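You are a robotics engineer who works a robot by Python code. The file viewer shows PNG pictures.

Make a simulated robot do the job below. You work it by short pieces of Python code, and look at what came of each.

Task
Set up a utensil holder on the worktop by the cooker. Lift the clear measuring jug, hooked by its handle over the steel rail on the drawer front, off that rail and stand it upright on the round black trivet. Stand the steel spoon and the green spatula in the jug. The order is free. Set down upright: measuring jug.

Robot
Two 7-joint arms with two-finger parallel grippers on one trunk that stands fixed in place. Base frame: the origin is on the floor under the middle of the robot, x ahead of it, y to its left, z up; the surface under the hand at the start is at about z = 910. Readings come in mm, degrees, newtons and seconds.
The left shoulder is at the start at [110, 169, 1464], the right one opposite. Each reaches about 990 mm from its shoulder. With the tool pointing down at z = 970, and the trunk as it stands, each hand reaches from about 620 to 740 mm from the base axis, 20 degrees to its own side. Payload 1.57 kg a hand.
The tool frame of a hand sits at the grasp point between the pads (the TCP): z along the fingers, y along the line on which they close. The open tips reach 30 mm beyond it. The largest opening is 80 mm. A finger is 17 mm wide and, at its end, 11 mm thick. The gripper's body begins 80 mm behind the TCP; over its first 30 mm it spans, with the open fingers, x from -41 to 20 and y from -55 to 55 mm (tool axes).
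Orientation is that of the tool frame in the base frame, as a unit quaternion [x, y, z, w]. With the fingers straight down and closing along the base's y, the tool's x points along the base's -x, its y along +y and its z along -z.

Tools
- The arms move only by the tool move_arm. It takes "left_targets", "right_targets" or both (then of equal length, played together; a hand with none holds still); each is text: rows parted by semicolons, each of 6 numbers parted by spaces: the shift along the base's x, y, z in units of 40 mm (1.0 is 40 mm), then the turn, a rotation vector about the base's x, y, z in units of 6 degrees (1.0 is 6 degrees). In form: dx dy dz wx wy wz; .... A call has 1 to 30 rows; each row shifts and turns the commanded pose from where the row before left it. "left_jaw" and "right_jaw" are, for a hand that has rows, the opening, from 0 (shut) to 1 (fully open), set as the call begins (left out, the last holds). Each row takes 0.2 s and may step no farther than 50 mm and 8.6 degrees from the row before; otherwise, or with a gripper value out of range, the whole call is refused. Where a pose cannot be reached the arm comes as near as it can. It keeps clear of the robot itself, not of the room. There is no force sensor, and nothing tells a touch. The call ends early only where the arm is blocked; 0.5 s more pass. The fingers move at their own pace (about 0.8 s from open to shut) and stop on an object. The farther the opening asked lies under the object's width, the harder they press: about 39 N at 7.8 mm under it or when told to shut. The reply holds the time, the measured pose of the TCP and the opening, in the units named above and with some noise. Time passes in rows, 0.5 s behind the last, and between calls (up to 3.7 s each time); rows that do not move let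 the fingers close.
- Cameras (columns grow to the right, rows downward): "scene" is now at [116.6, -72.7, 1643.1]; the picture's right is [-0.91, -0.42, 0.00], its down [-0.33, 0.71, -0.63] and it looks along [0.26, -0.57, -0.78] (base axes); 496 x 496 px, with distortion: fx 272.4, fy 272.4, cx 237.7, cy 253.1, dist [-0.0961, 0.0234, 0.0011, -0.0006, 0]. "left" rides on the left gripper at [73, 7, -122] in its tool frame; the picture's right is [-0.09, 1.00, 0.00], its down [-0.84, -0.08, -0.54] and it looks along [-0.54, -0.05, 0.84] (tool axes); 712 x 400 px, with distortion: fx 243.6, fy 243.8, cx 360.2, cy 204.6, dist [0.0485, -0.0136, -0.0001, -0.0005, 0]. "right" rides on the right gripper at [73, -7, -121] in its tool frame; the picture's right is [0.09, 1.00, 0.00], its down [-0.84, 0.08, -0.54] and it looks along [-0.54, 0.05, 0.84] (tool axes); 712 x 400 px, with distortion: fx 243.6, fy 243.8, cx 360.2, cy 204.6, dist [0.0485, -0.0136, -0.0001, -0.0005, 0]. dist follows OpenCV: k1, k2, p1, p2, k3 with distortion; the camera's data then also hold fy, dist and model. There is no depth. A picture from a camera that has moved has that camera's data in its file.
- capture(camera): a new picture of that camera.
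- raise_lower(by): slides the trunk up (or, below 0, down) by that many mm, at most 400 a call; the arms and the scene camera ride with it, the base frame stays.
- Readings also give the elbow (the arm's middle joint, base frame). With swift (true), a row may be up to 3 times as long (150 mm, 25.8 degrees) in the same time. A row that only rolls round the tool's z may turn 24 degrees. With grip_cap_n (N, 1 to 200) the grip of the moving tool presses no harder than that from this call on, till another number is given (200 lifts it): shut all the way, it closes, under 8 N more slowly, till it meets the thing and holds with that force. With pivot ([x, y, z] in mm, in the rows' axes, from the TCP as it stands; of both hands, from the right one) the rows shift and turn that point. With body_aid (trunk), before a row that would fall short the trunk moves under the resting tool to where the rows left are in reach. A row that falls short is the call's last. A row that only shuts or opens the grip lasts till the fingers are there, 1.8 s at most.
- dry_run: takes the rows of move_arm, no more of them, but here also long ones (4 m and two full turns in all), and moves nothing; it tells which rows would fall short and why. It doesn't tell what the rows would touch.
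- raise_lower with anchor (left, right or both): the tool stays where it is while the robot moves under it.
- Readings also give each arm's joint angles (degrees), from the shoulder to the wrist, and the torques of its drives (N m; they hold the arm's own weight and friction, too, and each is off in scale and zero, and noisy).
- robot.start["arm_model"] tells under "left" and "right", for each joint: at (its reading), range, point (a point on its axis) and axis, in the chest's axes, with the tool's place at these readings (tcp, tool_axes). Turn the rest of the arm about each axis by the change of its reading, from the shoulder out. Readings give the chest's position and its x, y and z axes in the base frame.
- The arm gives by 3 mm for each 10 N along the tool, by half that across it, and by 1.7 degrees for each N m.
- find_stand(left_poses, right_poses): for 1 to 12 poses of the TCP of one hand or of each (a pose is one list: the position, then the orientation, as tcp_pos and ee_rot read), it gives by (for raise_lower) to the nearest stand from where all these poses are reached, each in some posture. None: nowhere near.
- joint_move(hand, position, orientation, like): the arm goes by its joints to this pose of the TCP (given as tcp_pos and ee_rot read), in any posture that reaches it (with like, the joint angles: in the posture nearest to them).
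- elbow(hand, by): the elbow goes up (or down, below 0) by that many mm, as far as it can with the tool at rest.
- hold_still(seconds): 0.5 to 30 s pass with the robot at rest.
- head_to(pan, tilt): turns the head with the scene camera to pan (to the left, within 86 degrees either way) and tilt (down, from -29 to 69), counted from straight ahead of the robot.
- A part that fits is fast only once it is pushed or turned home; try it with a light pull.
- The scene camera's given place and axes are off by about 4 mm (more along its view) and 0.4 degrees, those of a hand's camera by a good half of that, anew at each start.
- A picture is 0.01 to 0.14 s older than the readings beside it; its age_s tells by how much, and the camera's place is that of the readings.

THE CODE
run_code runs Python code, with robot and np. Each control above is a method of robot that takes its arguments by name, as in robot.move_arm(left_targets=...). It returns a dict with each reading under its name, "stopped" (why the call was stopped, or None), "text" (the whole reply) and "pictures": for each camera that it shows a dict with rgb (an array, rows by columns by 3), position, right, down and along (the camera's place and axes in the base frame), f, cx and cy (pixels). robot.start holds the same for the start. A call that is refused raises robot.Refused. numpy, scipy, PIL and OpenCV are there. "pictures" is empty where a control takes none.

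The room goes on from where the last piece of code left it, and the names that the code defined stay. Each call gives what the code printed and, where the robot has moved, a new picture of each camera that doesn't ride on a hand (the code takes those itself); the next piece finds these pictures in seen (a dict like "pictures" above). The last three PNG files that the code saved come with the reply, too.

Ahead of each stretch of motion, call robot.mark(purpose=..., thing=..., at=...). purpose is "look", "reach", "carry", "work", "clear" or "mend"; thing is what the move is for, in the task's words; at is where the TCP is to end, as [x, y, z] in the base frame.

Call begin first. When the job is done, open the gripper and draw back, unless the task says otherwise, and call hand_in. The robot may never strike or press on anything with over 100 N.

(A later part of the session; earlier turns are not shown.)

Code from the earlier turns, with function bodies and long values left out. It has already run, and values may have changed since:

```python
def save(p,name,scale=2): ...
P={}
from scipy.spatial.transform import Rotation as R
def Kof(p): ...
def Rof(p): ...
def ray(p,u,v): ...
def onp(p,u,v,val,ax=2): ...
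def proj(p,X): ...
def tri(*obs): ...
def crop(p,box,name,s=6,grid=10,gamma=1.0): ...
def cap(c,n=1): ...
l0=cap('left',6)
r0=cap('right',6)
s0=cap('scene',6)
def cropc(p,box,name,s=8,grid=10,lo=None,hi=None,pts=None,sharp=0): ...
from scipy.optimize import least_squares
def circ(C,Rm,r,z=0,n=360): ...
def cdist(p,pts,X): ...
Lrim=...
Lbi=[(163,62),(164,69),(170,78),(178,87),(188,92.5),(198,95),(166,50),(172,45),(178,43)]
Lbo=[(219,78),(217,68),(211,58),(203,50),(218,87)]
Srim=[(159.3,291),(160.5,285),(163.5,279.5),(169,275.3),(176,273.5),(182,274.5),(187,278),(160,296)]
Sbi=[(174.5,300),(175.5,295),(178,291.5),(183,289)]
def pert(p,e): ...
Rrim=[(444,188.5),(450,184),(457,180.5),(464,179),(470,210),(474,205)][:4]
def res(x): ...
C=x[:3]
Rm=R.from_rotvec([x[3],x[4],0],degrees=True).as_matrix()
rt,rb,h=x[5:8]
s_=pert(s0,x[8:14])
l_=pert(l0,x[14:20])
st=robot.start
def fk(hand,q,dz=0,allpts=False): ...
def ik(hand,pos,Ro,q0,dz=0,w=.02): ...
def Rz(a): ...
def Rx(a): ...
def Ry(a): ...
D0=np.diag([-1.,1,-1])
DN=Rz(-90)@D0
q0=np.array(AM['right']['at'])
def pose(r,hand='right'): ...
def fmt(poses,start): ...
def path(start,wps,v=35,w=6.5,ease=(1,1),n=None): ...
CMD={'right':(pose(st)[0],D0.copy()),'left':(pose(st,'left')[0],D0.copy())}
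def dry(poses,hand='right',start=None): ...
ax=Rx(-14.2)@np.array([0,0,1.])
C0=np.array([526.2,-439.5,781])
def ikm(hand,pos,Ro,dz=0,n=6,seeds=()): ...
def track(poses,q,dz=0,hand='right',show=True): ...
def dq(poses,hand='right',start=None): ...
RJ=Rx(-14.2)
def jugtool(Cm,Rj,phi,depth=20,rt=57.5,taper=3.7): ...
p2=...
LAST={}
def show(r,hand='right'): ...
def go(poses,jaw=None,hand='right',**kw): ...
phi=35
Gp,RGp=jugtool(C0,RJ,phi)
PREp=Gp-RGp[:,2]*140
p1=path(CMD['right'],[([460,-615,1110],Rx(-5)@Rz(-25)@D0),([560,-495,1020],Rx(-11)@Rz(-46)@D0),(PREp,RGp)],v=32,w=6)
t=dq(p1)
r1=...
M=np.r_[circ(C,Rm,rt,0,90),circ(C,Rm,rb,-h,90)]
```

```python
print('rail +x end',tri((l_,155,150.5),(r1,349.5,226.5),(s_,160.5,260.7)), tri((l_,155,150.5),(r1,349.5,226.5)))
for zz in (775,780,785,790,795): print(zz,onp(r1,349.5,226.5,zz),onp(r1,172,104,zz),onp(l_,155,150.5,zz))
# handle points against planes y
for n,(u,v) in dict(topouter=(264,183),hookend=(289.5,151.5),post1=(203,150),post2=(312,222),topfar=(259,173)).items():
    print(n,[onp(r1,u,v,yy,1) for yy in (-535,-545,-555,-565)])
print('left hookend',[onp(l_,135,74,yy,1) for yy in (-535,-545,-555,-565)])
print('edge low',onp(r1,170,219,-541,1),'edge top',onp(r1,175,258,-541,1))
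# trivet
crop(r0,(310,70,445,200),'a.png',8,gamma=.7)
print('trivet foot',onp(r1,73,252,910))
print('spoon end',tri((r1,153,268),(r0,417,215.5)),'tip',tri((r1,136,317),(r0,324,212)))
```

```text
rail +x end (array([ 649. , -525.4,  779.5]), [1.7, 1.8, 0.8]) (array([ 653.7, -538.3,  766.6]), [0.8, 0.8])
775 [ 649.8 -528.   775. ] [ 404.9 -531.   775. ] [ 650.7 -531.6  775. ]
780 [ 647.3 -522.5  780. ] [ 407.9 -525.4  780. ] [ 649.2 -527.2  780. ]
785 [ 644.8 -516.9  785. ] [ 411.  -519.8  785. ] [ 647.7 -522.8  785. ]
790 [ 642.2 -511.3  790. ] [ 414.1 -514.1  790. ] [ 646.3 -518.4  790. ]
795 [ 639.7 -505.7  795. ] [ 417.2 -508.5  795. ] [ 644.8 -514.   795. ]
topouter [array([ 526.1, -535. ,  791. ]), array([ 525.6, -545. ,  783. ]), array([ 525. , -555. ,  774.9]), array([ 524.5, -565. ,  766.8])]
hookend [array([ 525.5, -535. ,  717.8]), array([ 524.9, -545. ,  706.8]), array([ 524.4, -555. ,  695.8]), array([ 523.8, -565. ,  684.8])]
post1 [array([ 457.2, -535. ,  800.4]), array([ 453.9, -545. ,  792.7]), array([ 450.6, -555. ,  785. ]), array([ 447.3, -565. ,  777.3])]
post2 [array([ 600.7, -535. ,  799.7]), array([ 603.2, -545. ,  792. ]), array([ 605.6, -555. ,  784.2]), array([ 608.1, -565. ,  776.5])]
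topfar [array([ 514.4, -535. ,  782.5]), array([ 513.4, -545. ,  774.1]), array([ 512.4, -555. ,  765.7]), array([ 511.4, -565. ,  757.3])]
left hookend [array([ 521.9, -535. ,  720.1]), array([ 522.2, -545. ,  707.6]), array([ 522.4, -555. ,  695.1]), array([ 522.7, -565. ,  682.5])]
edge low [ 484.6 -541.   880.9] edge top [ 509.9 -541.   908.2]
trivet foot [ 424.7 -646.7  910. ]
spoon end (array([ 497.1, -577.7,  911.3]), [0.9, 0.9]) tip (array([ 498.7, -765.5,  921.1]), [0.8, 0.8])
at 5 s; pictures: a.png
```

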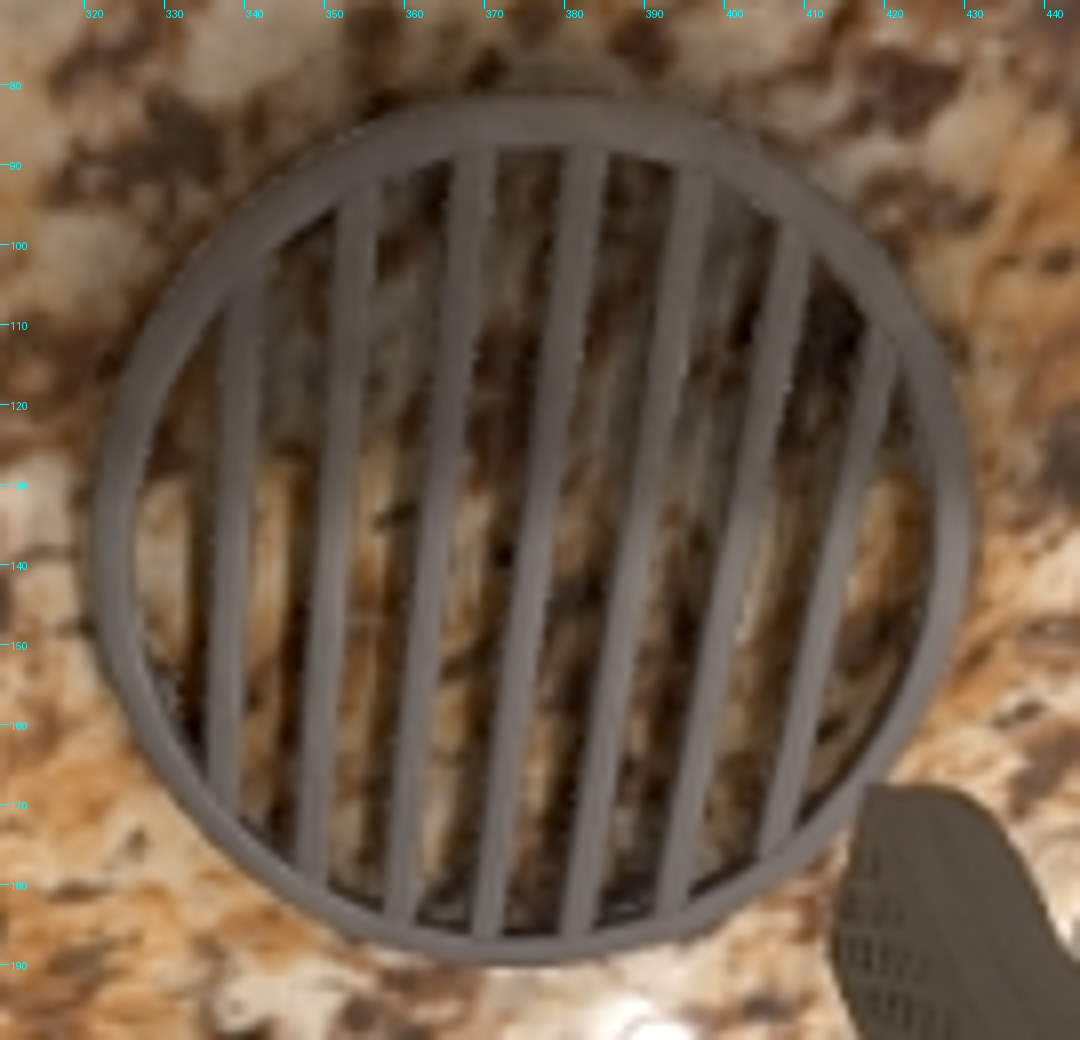

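```python
rim1=[(242.3,105),(244,91),(249.5,78),(257,68.5),(268,60.5),(280,56),(290,55),(243,120),(246,132),(250,141),(322,180.3),(333,177.5),(344,171),(352,163),(358,153),(362,142),(363.3,132)]
def res(x):
    C_=x[:3];Rm_=R.from_rotvec([x[3],x[4],0],degrees=True).as_matrix();rt,rb,h=x[5:8]
    s_=pert(s0,x[8:14]);l_=pert(l0,x[14:20]);r_=pert(r0,x[20:26])
    Q=R.from_rotvec(x[26:29],degrees=True).as_matrix(); r1_=pert(r1,np.r_[x[29:32],x[26:29]])
    o=cdist(l_,Lrim,circ(C_,Rm_,rt))+cdist(l_,Lbi,circ(C_,Rm_,rb-3,-h+4))+cdist(l_,Lbo,circ(C_,Rm_,rb,-h))+cdist(s_,Srim,circ(C_,Rm_,rt))+cdist(s_,Sbi,circ(C_,Rm_,rb-3,-h+4))+cdist(r_,Rrim,circ(C_,Rm_,rt))
    o+=cdist(r1_,rim1,circ(C_,Rm_,rt))+cdist(r1_,[(296,92),(297,105),(303,119),(313,128.5),(325,133),(338,133),(349,127),(357,117),(299,77),(306,68),(315,63.5)],circ(C_,Rm_,rb-3,-h+4))
    w=np.array([4,4,4,.4,.4,.4])
    return np.r_[np.array(o)/.5,x[8:14]/w,x[14:20]/w*1.8,x[20:26]/w*1.8,x[26:29]/.22,x[29:32]/2.2]
f=least_squares(res,np.r_[526,-440,781,-14,0,60,50,143,np.zeros(24)]); print(f.x[:8],np.sqrt(np.mean(f.fun**2)))
JX=f.x.copy()
for a in range(10,70,10): print(a,proj(r1,C+Rm@Rz(a)@[59.5,0,0]))
T0=[(321,138),(323,122),(329,109),(340,96),(356,86),(376,81.5),(396,85),(412,95),(424,110),(430.5,128),(430.5,142),(426,157),(409,178),(394,186.5),(375,190),(355,187),(340,179),(328,164),(322.5,150)]
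T1=[(0,231),(20,242),(40,255),(58,268.5),(68,278),(70.5,283),(66,286.3),(55,285.5),(40,282),(20,275.5),(0,268)]
def rest(x): 
    X=circ(x[:3],np.eye(3),x[3],0,720); return cdist(r0,T0,X)+cdist(r1,T1[3:],X[np.where((X-r1['position'])@r1['along']>50)])
ft=least_squares(rest,[337,-682,930,88]); print('trivet',ft.x,np.round(ft.fun,1))
cropc(r1,(0,200,190,340),'b.png',7,sharp=.5,lo=10,hi=220,pts=proj(r1,circ(ft.x[:3],np.eye(3),ft.x[3],0,180)))
```

```text
[ 526.5 -439.7  781.9  -13.6    0.3   60.1   50.6  139.3] 0.6131779325815203
10 [[355.2 157.2]]
20 [[359.3 148.6]]
30 [[362.  139.1]]
40 [[363.1 128.6]]
50 [[362.3 117.6]]
60 [[359.5 106.4]]
trivet [ 347.9 -682.5  927.3   88. ] [ 0.3  0.6  0.3  0.1 -0.   0.  -0.4 -0.9 -0.7  0.4  0.8  0.9  0.6  0.6
  0.3  0.6  1.   0.3  0.3 -0.1 -0.4 -1.2 -1.6 -1.2 -0.8 -0.5  0. ]
at 5 s; pictures: b.png
```

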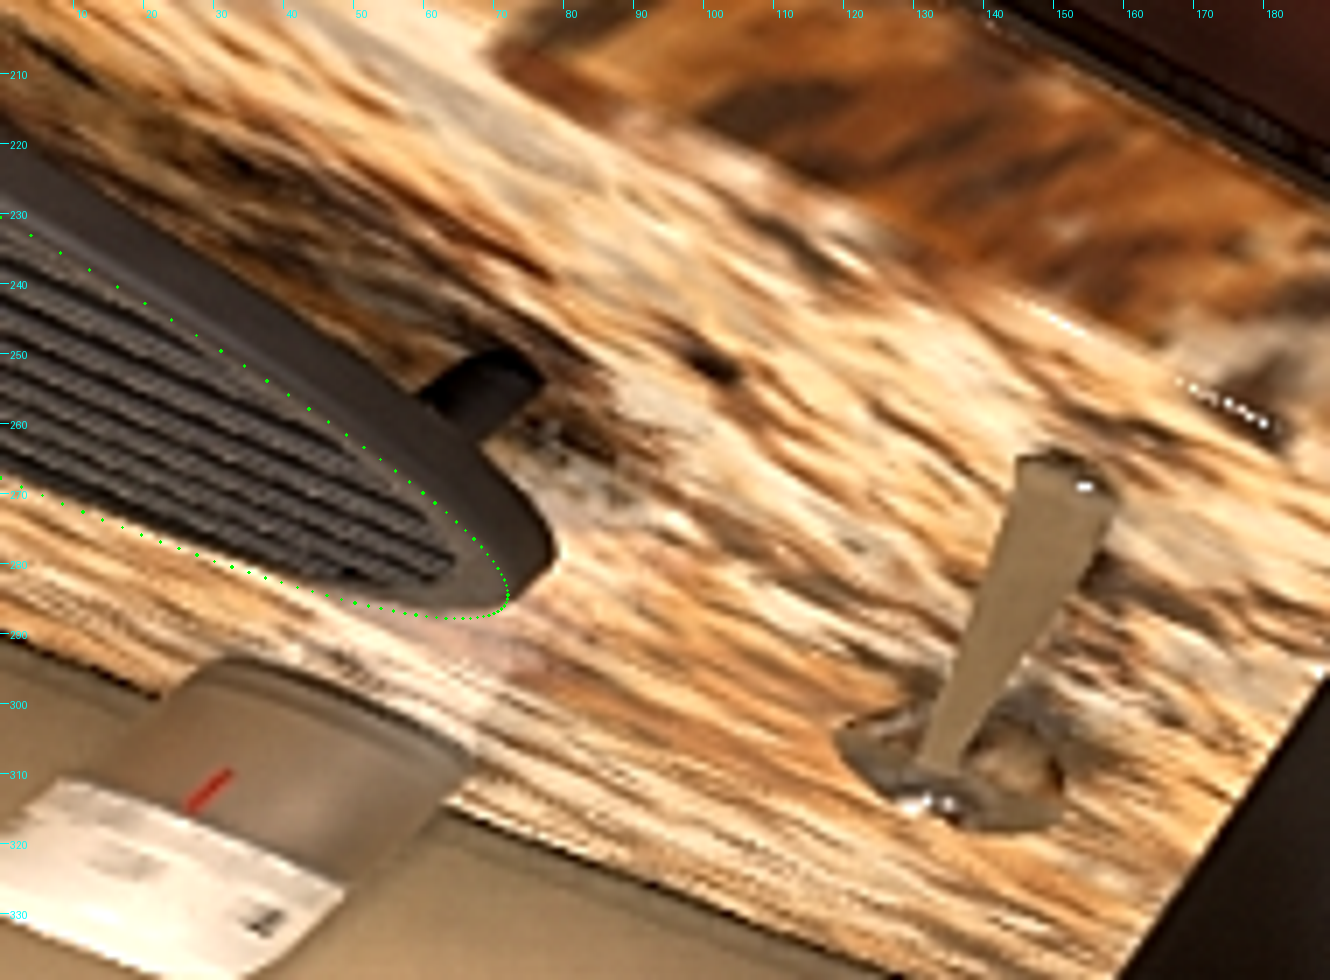

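```python
def meas(hand='right',n=5):
    rs=[robot.capture(camera=hand) for i in range(n)]
    return rs
rs=meas(); print(rs[0].keys())
CMD['right']=pose(LAST['r'])
C0=np.array([526.4,-439.6,781.6]); RJ=Rx(-13.9); ax=RJ[:,2]; phi=30
Gp,RGp=jugtool(C0,RJ,phi,20,58.3)
p2=path(CMD['right'],[(Gp-RGp[:,2]*75,RGp),(Gp,RGp)],v=25,w=5)
print(Gp,len(p2),dq(p2))
U=np.array([0,2,40.])
lift=[(Gp+U,RGp),(Gp+U+ax*90,RGp),jugtool(np.array([522,-425,1010.]),Rx(-4),phi),jugtool(np.array([515,-480,1100.]),np.eye(3),phi),jugtool(np.array([440,-605,1108.]),np.eye(3),phi),jugtool(np.array([347,-682.5,1100.]),np.eye(3),phi),jugtool(np.array([347,-682.5,1067.]),np.eye(3),phi)]
print(dq(p2+lift))
```

```text
dict_keys(['stopped', 'text', 'taken', 'pictures'])
[ 575.8 -416.7  755.4] 8 every row is in reach
every row is in reach
at 5 s; pictures: scene
```

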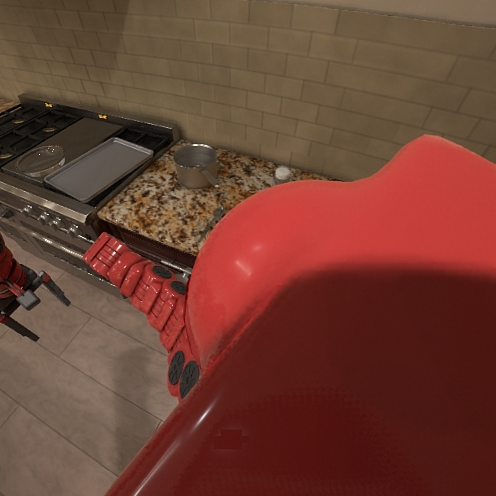

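```python
robot.mark(purpose='reach',thing='clear measuring jug',at=[float(v) for v in Gp])
r=go(p2)
r2=cap('right',3); l2=cap('left',3)
M=np.r_[circ(C0,RJ,60,0,120),circ(C0,RJ,50.6,-141,120)]
cropc(r2,(0,0,712,400),'right.png',2,grid=50,lo=0,hi=255,pts=proj(r2,M)); cropc(l2,(60,0,300,200),'left.png',4,lo=0,hi=200)
```

```text
t 8.3 stopped None
  right_tcp_pos [573.9, -417.1, 753.7]
  right_ee_rot [0.499, 0.855, -0.131, 0.044]
  right_opening 48.0
  right_joint angles [4.9, 19.2, 8.7, 0.9, -7.4, -20.1, 44.5]
  right_joint torques [-0.59, 12.0, 2.26, 2.42, -0.38, 0.15, -0.13]
  right_elbow [442.3, -276.7, 1105.6]
  right joints allow a turn about the tool's z of [120.0, -230.0]
  trunk travel left (down, up) [-778.0, 112.0]
  chest position [3.9, -1.5, 1379.2]
  err [-1.9 -0.4 -1.7] [ 0.2 -0.1 -0.1]
at 8 s; pictures: scene, right.png, left.png
```

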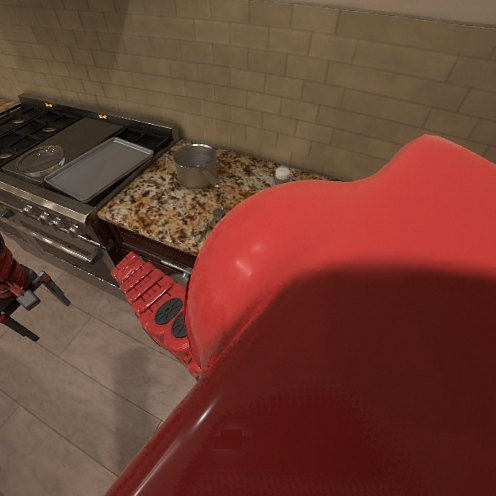

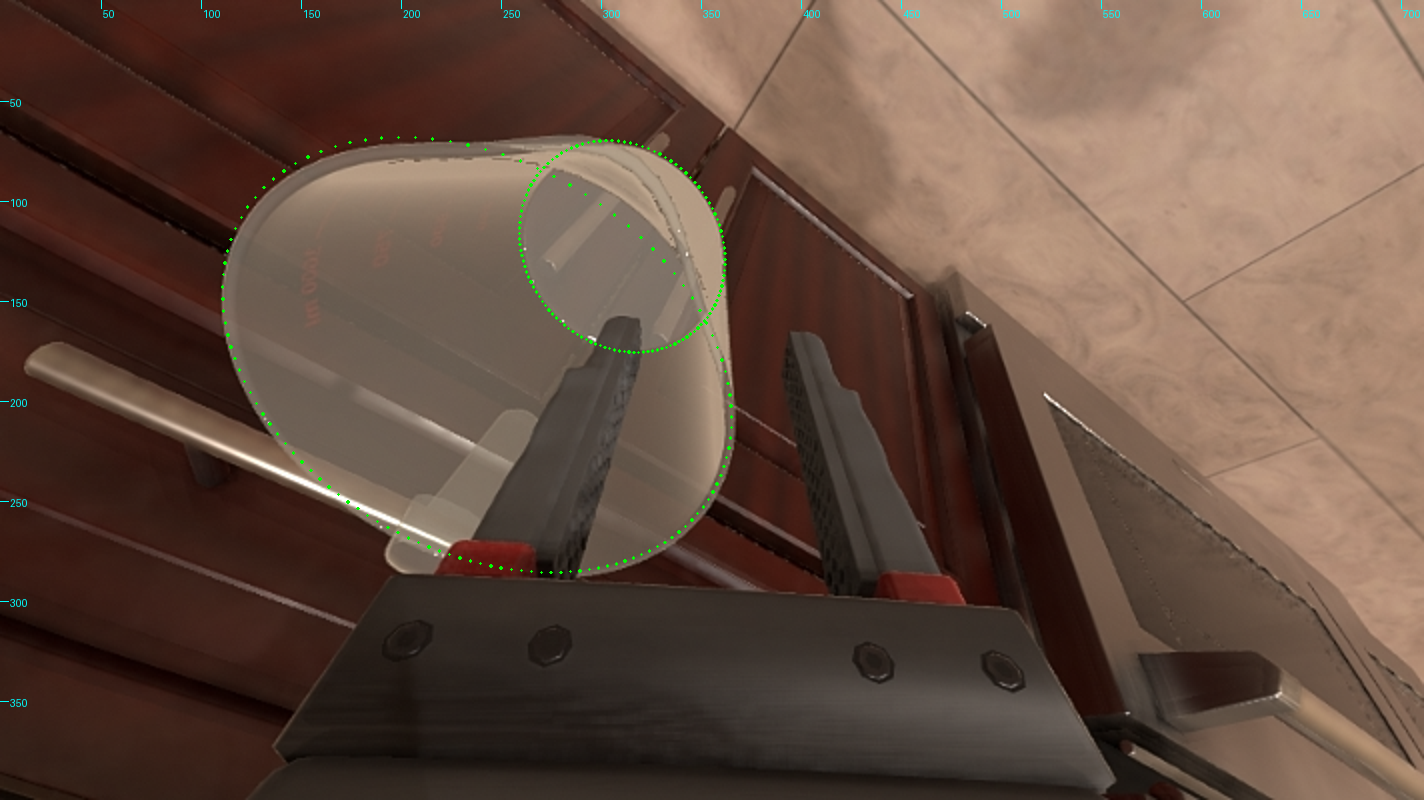

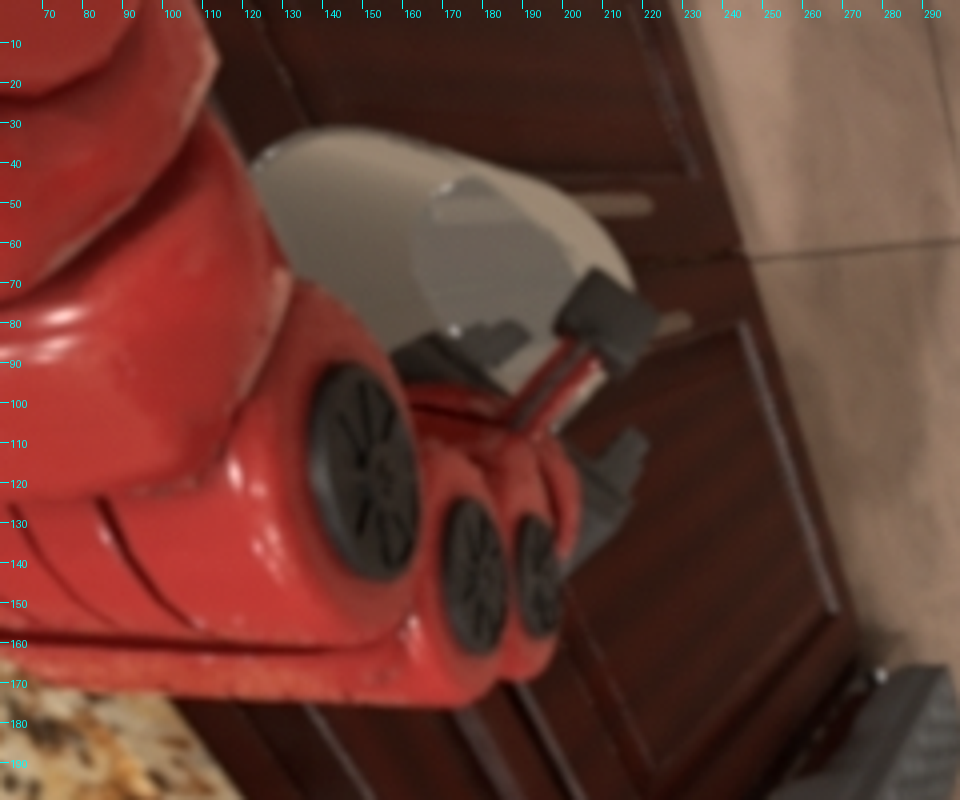

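```python
cropc(r2,(170,190,290,300),'a.png',9,sharp=.5)
print('hook end',tri((r1,286,148.5),(r2,258,204)),'handle top',tri((r1,257.5,176),(r2,192.5,274)),'rail end',tri((r1,172,104),(r2,17,176)))
r=go([(CMD['right'][0]+[1.3,.4,.5],CMD['right'][1])],jaw=0)
r3=cap('right',3)
cropc(r3,(0,0,712,400),'right.png',2,grid=50,lo=0,hi=255,pts=proj(r3,M))
```

```text
hook end (array([ 519.2, -554.9,  695.4]), [1.4, 1.4]) handle top (array([ 515.5, -532.3,  789.9]), [0.2, 0.2]) rail end (array([ 408.5, -523.6,  781.3]), [0.4, 0.4])
t 9.2 stopped None
  right_tcp_pos [578.8, -417.3, 754.7]
  right_ee_rot [0.498, 0.856, -0.132, 0.044]
  right_opening 3.3
  right_joint angles [8.0, 19.6, 6.8, 0.8, -10.1, -20.1, 45.5]
  right_joint torques [-1.19, 9.09, 1.03, -1.0, 0.09, -1.64, 0.12]
  right_elbow [443.9, -278.1, 1109.0]
  right joints allow a turn about the tool's z of [120.0, -220.0]
  trunk travel left (down, up) [-778.0, 112.0]
  chest position [4.1, -1.8, 1379.2]
  err [ 1.7 -1.  -1.2] [0.1 0.  0. ]
at 9 s; pictures: scene, a.png, right.png
```

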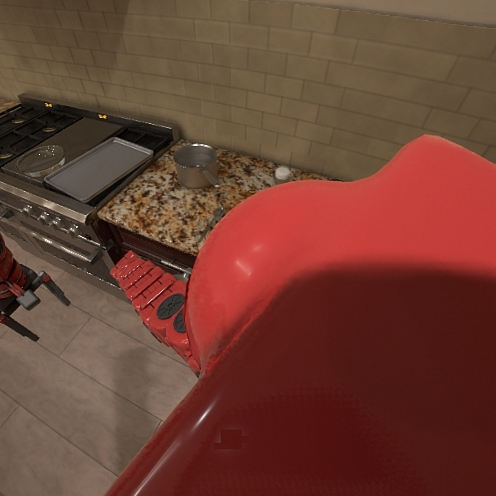

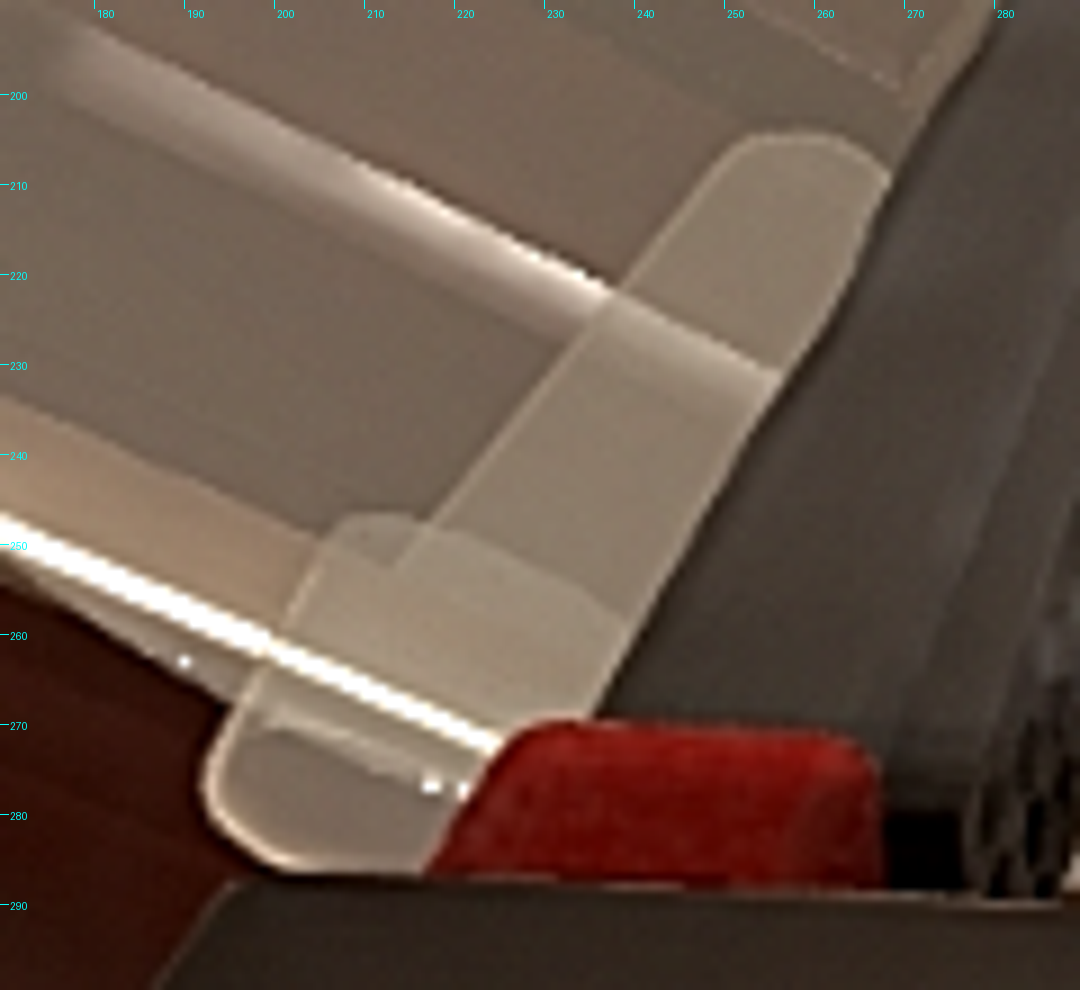

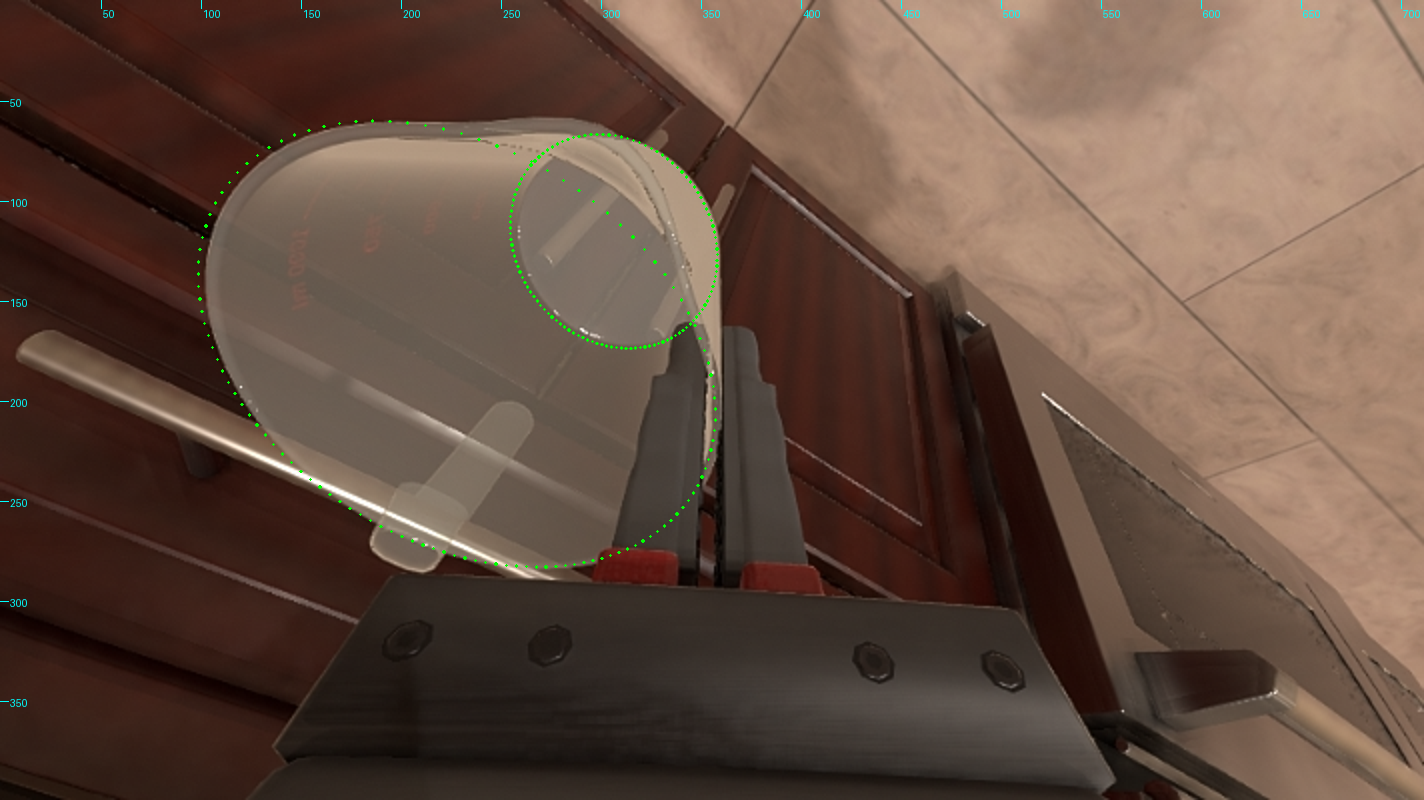

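```python
g0,Rg0=CMD['right']
U=np.array([0,4,35.])
p3=path(CMD['right'],[(g0+U,Rg0),(g0+U+ax*100,Rg0)],v=15,w=5)
t=dq(p3); print(len(p3),t)
if t.startswith('every'):
    robot.mark(purpose='carry',thing='clear measuring jug',at=[397.,-654.,1046.])
    r=go(p3)
    r4=cap('right',3)
    Tp=pose(r); 
    def injug(Tp): # model as grasped
        return (M-g0-[1.7,-1,-1.2])@Rg0@Tp[1].T+Tp[0]
    cropc(r4,(0,0,712,400),'right.png',2,grid=50,lo=0,hi=255,pts=proj(r4,injug(Tp)))
```

```text
11 every row is in reach
t 12.7 stopped None
  right_tcp_pos [576.1, -387.6, 886.3]
  right_ee_rot [0.499, 0.856, -0.129, 0.044]
  right_opening 3.2
  right_joint angles [-40.4, 23.0, 35.4, -2.2, 5.2, -23.0, 30.4]
  right_joint torques [0.05, 7.13, 4.37, 4.1, -0.59, 0.32, -0.14]
  right_elbow [443.9, -213.9, 1208.1]
  right joints allow a turn about the tool's z of [140.0, -220.0]
  trunk travel left (down, up) [-778.0, 112.0]
  chest position [4.1, -1.4, 1379.2]
  err [-1.   0.7 -1.7] [ 0.4 -0.2 -0.1]
at 13 s; pictures: scene, right.png
```

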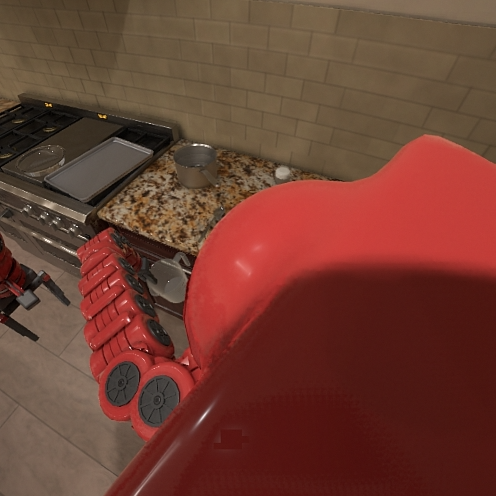

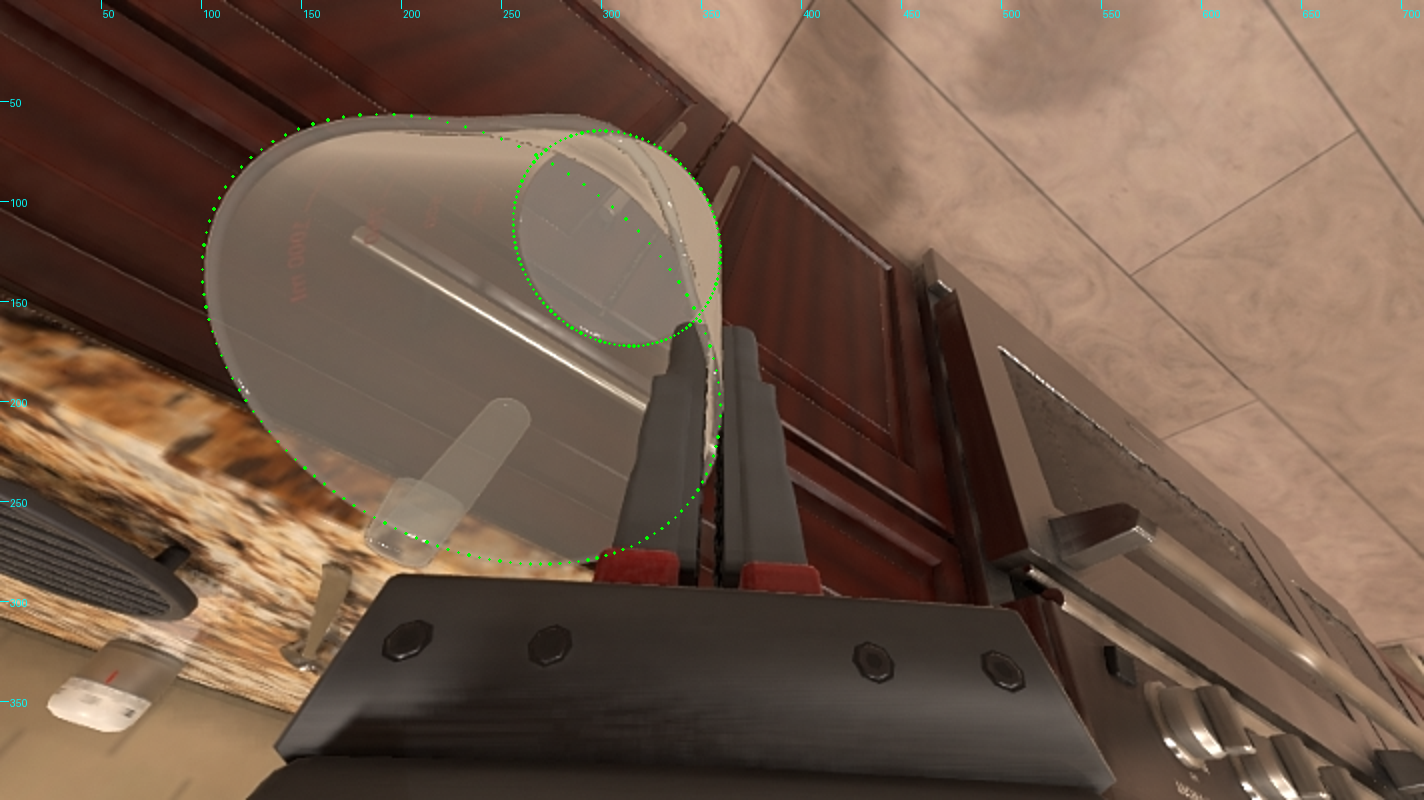

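```python
cropc(r4,(90,45,380,300),'a.png',4,sharp=.5,lo=20,hi=200,pts=proj(r4,injug(Tp)))
Jt=(Rg0.T@(C0-g0-[1.7,-1,-1.2]),Rg0.T@RJ)   # jug mouth in tool frame
def toolfor(Cm,Rj):
    Ro=Rj@Jt[1].T; return np.array(Cm,float)-Ro@Jt[0],Ro
print(Jt, 'mouth now',Tp[0]+Tp[1]@Jt[0])
for w in ([[524,-420,1010],[515,-490,1100],[440,-605,1110]],[[535,-425,1010],[530,-490,1095],[450,-610,1108]]):
  p4=path(CMD['right'],[toolfor(w[0],Rx(-6)),toolfor(w[1],np.eye(3)),toolfor(w[2],Rz(-5)),toolfor([347,-682.5,1098],Rz(-10))],v=27,w=4)
  print(len(p4),dq(p4+[toolfor([347,-682.5,1066],Rz(-10))]))
```

```text
(array([  1.9, -60.6, -16.9]), array([[-0.5,  0.9,  0. ],
       [ 0.9,  0.5, -0.1],
       [-0.1, -0. , -1. ]])) mouth now [ 523.6 -410.   912.9]
20 every row is in reach
20 every row is in reach
at 13 s; pictures: scene, a.png
```

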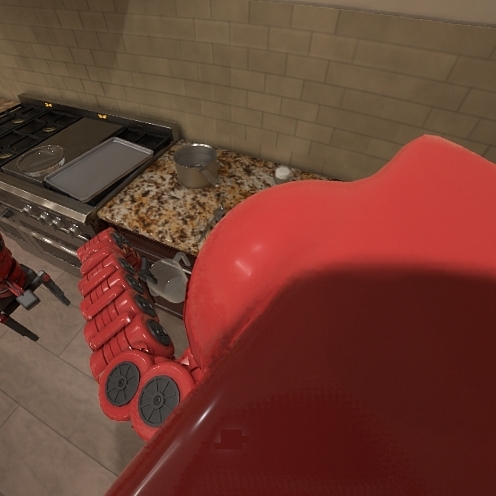

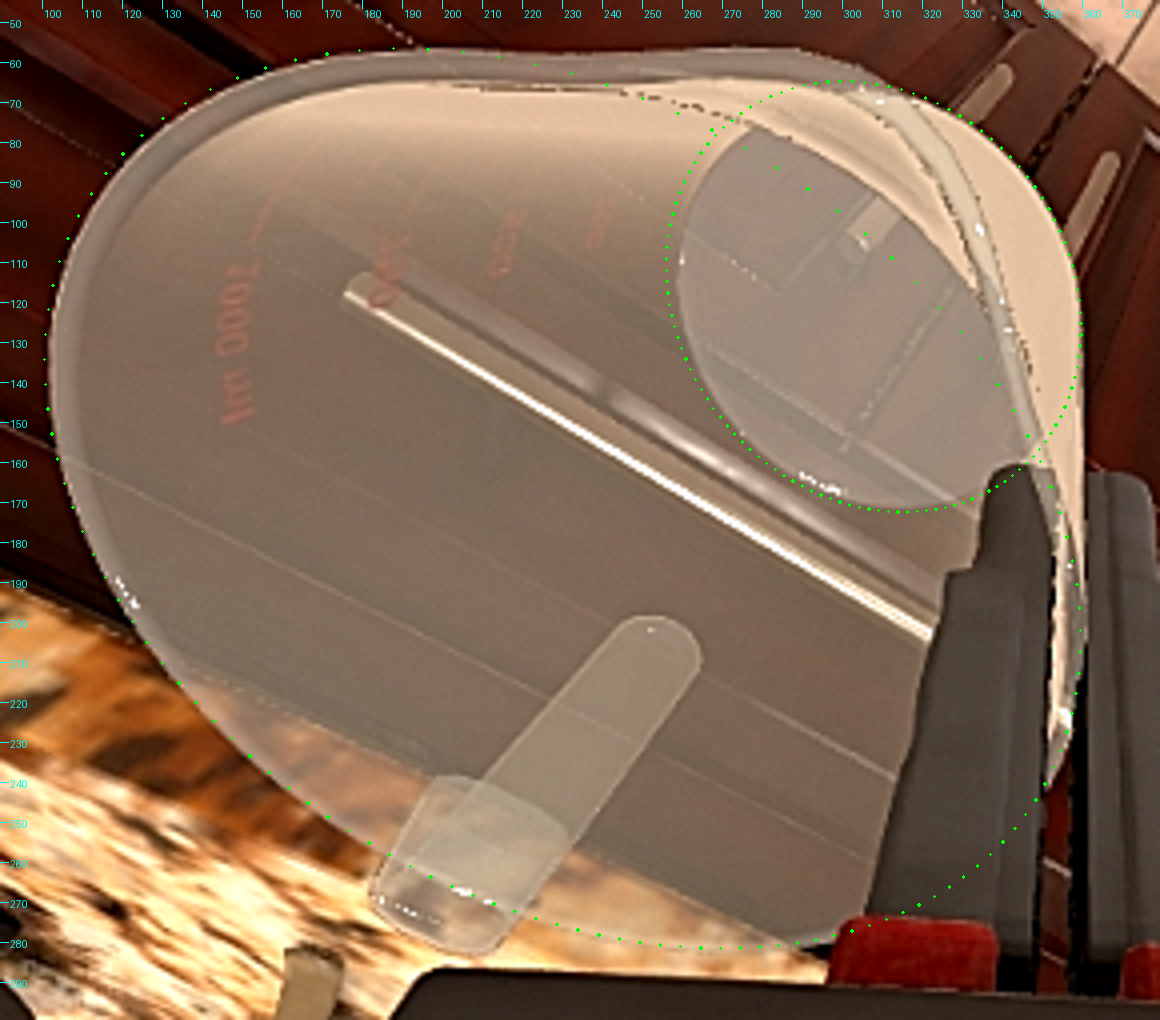

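```python
s1=cap('scene',4); cropc(s1,(160,130,310,240),'a.png',8,sharp=.5)
JM=np.r_[circ(np.zeros(3),np.eye(3),60,0,36),circ(np.zeros(3),np.eye(3),51,-143,36),[[0,-100,-120],[0,-100,-60],[0,-100,0]]]
p4=path(CMD['right'],[toolfor([530,-420,1015],Rx(-6)),toolfor([522,-485,1100],np.eye(3)),toolfor([445,-605,1110],Rz(-5)),toolfor([347,-682.5,1098],Rz(-10))],v=27,w=4)
cl=[]
for p,Ro in p4:
    X=(JM@Jt[1].T+Jt[0])@Ro.T+p; cl.append(np.min(np.maximum(X[:,1]+541,X[:,2]-928)))
print(np.array(cl)); t=dq(p4); print(t)
if t.startswith('every') and min(cl)>15:
    r=go(p4)
    r5=cap('right',3); save(r5,'right.png')
```

```text
[ 5.3  6.5  7.8  8.7  8.8  4.7 28.3 21.9 29.5 32.6 35.2 37.1 38.4 39.
 38.7 37.2 34.7 31.2 28.5 27. ]
every row is in reach
at 13 s; pictures: scene, a.png
```

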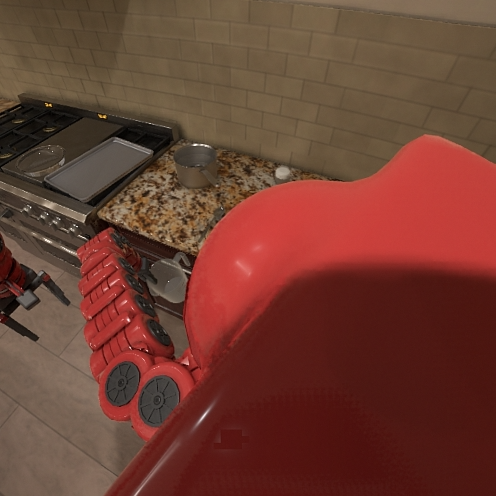

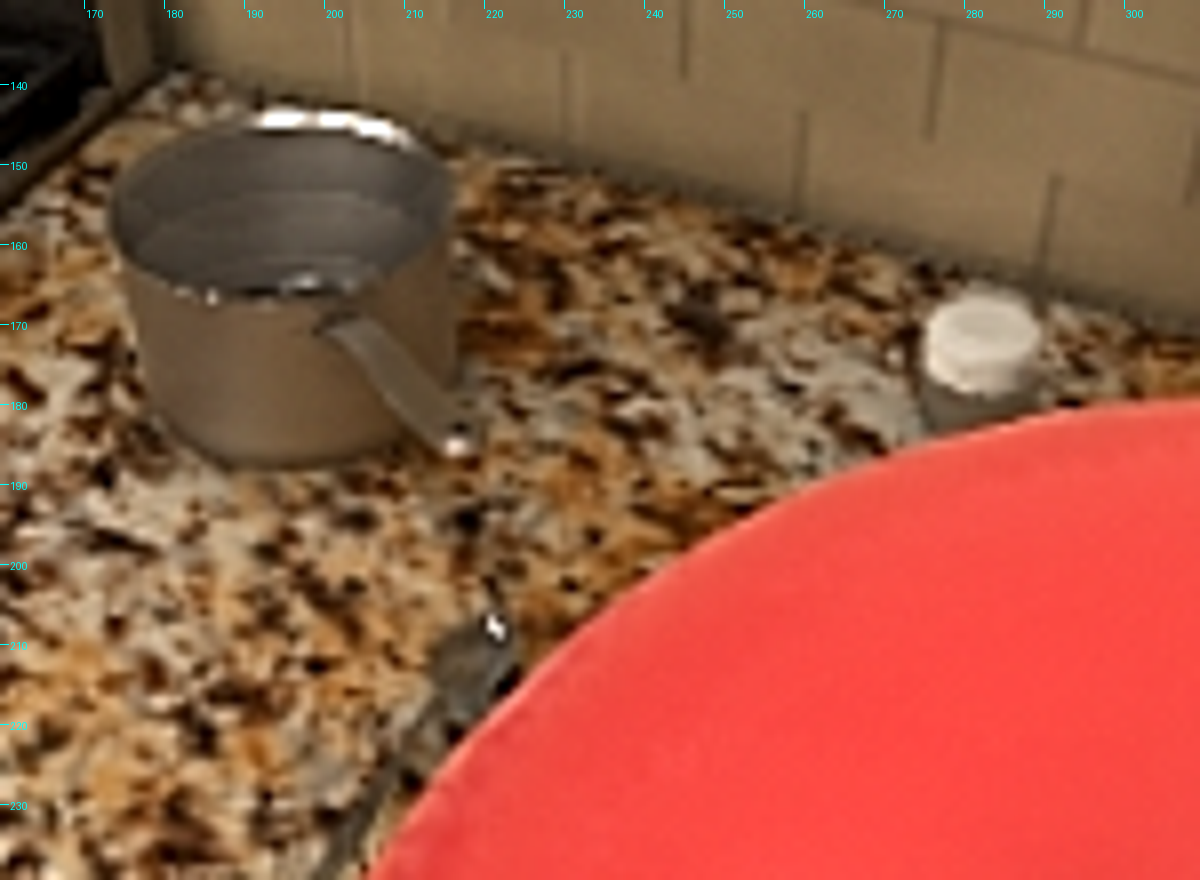

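```python
PH=tri((s1,217,185.5),(r0,333,259)); print('pan handle tip',PH, tri((s1,202,170),(r0,274,285)))
p4=path(CMD['right'],[toolfor([536,-398,975],Rx(-8)),toolfor([542,-418,1050],Rx(-2)),toolfor([522,-495,1102],np.eye(3)),toolfor([445,-605,1110],Rz(-5)),toolfor([347,-682.5,1098],Rz(-10))],v=27,w=4)
cl=[];c2=[]
for p,Ro in p4:
    X=(JM@Jt[1].T+Jt[0])@Ro.T+p; cl.append(np.min(np.maximum(X[:,1]+541,X[:,2]-928))); c2.append(np.linalg.norm((X-PH[0])[:,:2],axis=1).min())
print(np.array(cl),min(c2)); t=dq(p4+[toolfor([347,-682.5,1066],Rz(-10))]); print(t)
```

```text
pan handle tip (array([ 499.6, -737.7, 1053.9]), [7.6, 7.6]) (array([ 631.6, -853.9, 1005.1]), [9.8, 9.8])
[ 9.1 17.  25.2 28.  26.2 21.5 15.1 32.8 23.4 30.9 33.6 35.8 37.5 38.5
 39.  38.6 37.1 34.6 31.1 28.5 27. ] 69.52792673518036
every row is in reach
at 13 s; pictures: scene
```

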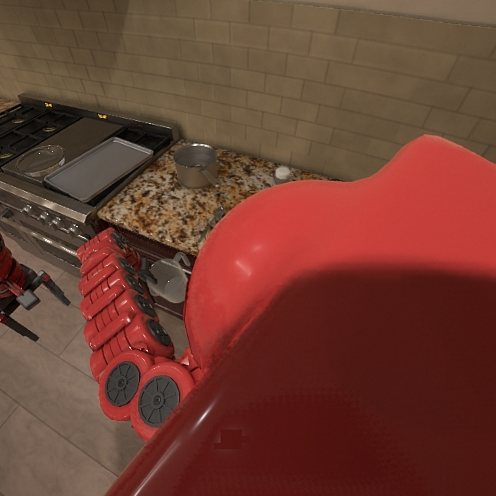

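```python
r=go(p4)
r5=cap('right',3); Tp=pose(r)
TM=circ(ft.x[:3],np.eye(3),ft.x[3],0,120)
cropc(r5,(0,0,712,400),'right.png',2,grid=50,lo=0,hi=255,pts=np.r_[proj(r5,injug(Tp)),proj(r5,TM)])
```

```text
t 17.4 stopped None
  right_tcp_pos [406.7, -664.9, 1075.4]
  right_ee_rot [0.572, 0.82, -0.025, -0.019]
  right_opening 3.2
  right_joint angles [19.1, 33.5, 25.9, 0.3, -11.8, -32.5, -2.2]
  right_joint torques [0.0, 11.48, -1.15, 4.62, -0.2, 0.29, -0.05]
  right_elbow [357.3, -472.1, 1352.9]
  right joints allow a turn about the tool's z of [170.0, -170.0]
  trunk travel left (down, up) [-778.0, 112.0]
  chest position [3.9, -2.7, 1375.7]
  err [ 3.2 -1.  -1.8] [ 0.2 -0.   0.2]
at 17 s; pictures: scene, right.png
```

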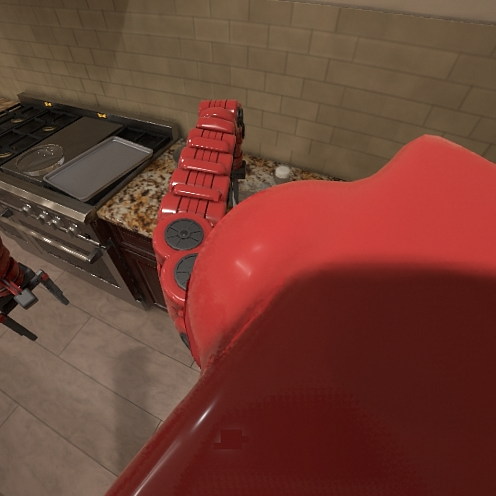

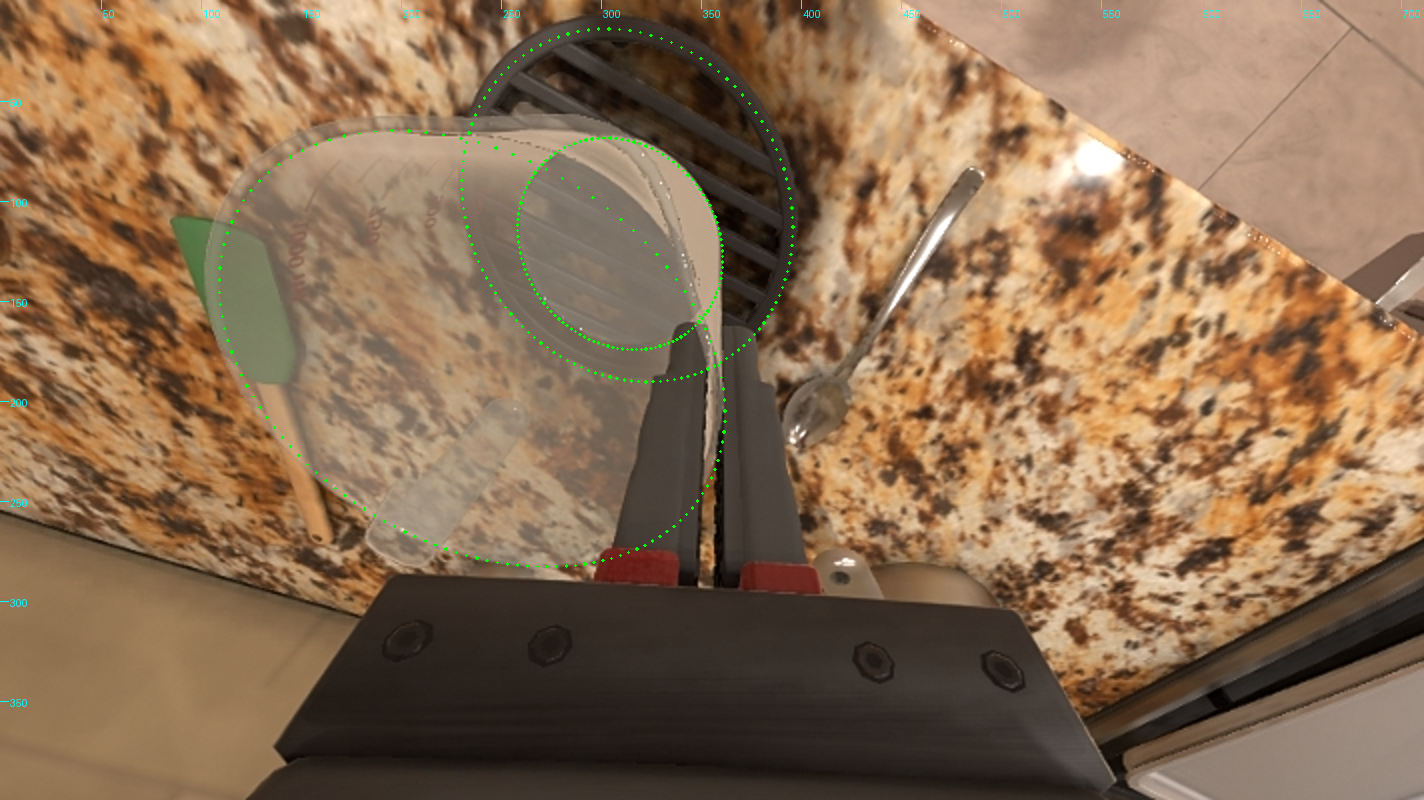

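```python
# camera in tool frame from the start readings
p_,R_=pose(st); pc=st and P['right']
CT=(R_.T@(r0['position']-p_),R_.T@Rof(r0)); print(CT[0])
def tcp_from(p):
    Ro=Rof(p)@CT[1].T; U_,_,V_=np.linalg.svd(Ro); Ro=U_@V_; return p['position']-Ro@CT[0],Ro
for q_ in (r1,r2,r3,r4,r5): print(tcp_from(q_)[0])
r5=cap('right',5); print(tcp_from(r5)[0],CMD['right'][0])
cropc(r5,(215,0,410,205),'a.png',6,sharp=.5,lo=10,hi=200,pts=proj(r5,TM))
for n,(u,v) in dict(b1=(86,108),b2=(131,120),b3=(147,190),hend=(162,271),sp_end=(488,85),sp_tip=(396,224)).items(): print(n,onp(r5,u,v,914))
print('pan tip',tri((r5,421,276),(r0,333,259)))
```

```text
[  70.9   -5.5 -121.7]
[ 577.8 -372.8  889.8]
[ 573.2 -416.4  753.9]
[ 577.8 -415.9  753.7]
[ 574.7 -387.9  885.8]
[ 403.3 -663.1 1076.1]
[ 403.3 -663.1 1076.1] [ 403.5 -663.9 1077.2]
b1 [ 107.6 -794.3  914. ]
b2 [ 154.5 -785.4  914. ]
b3 [ 170.9 -881.6  914. ]
hend [  195.2 -1049.5   914. ]
sp_end [ 495.6 -577.   914. ]
sp_tip [ 502.  -771.8  914. ]
pan tip (array([ 499.9, -735.9, 1040.4]), [2.1, 2.1])
at 17 s; pictures: a.png
```

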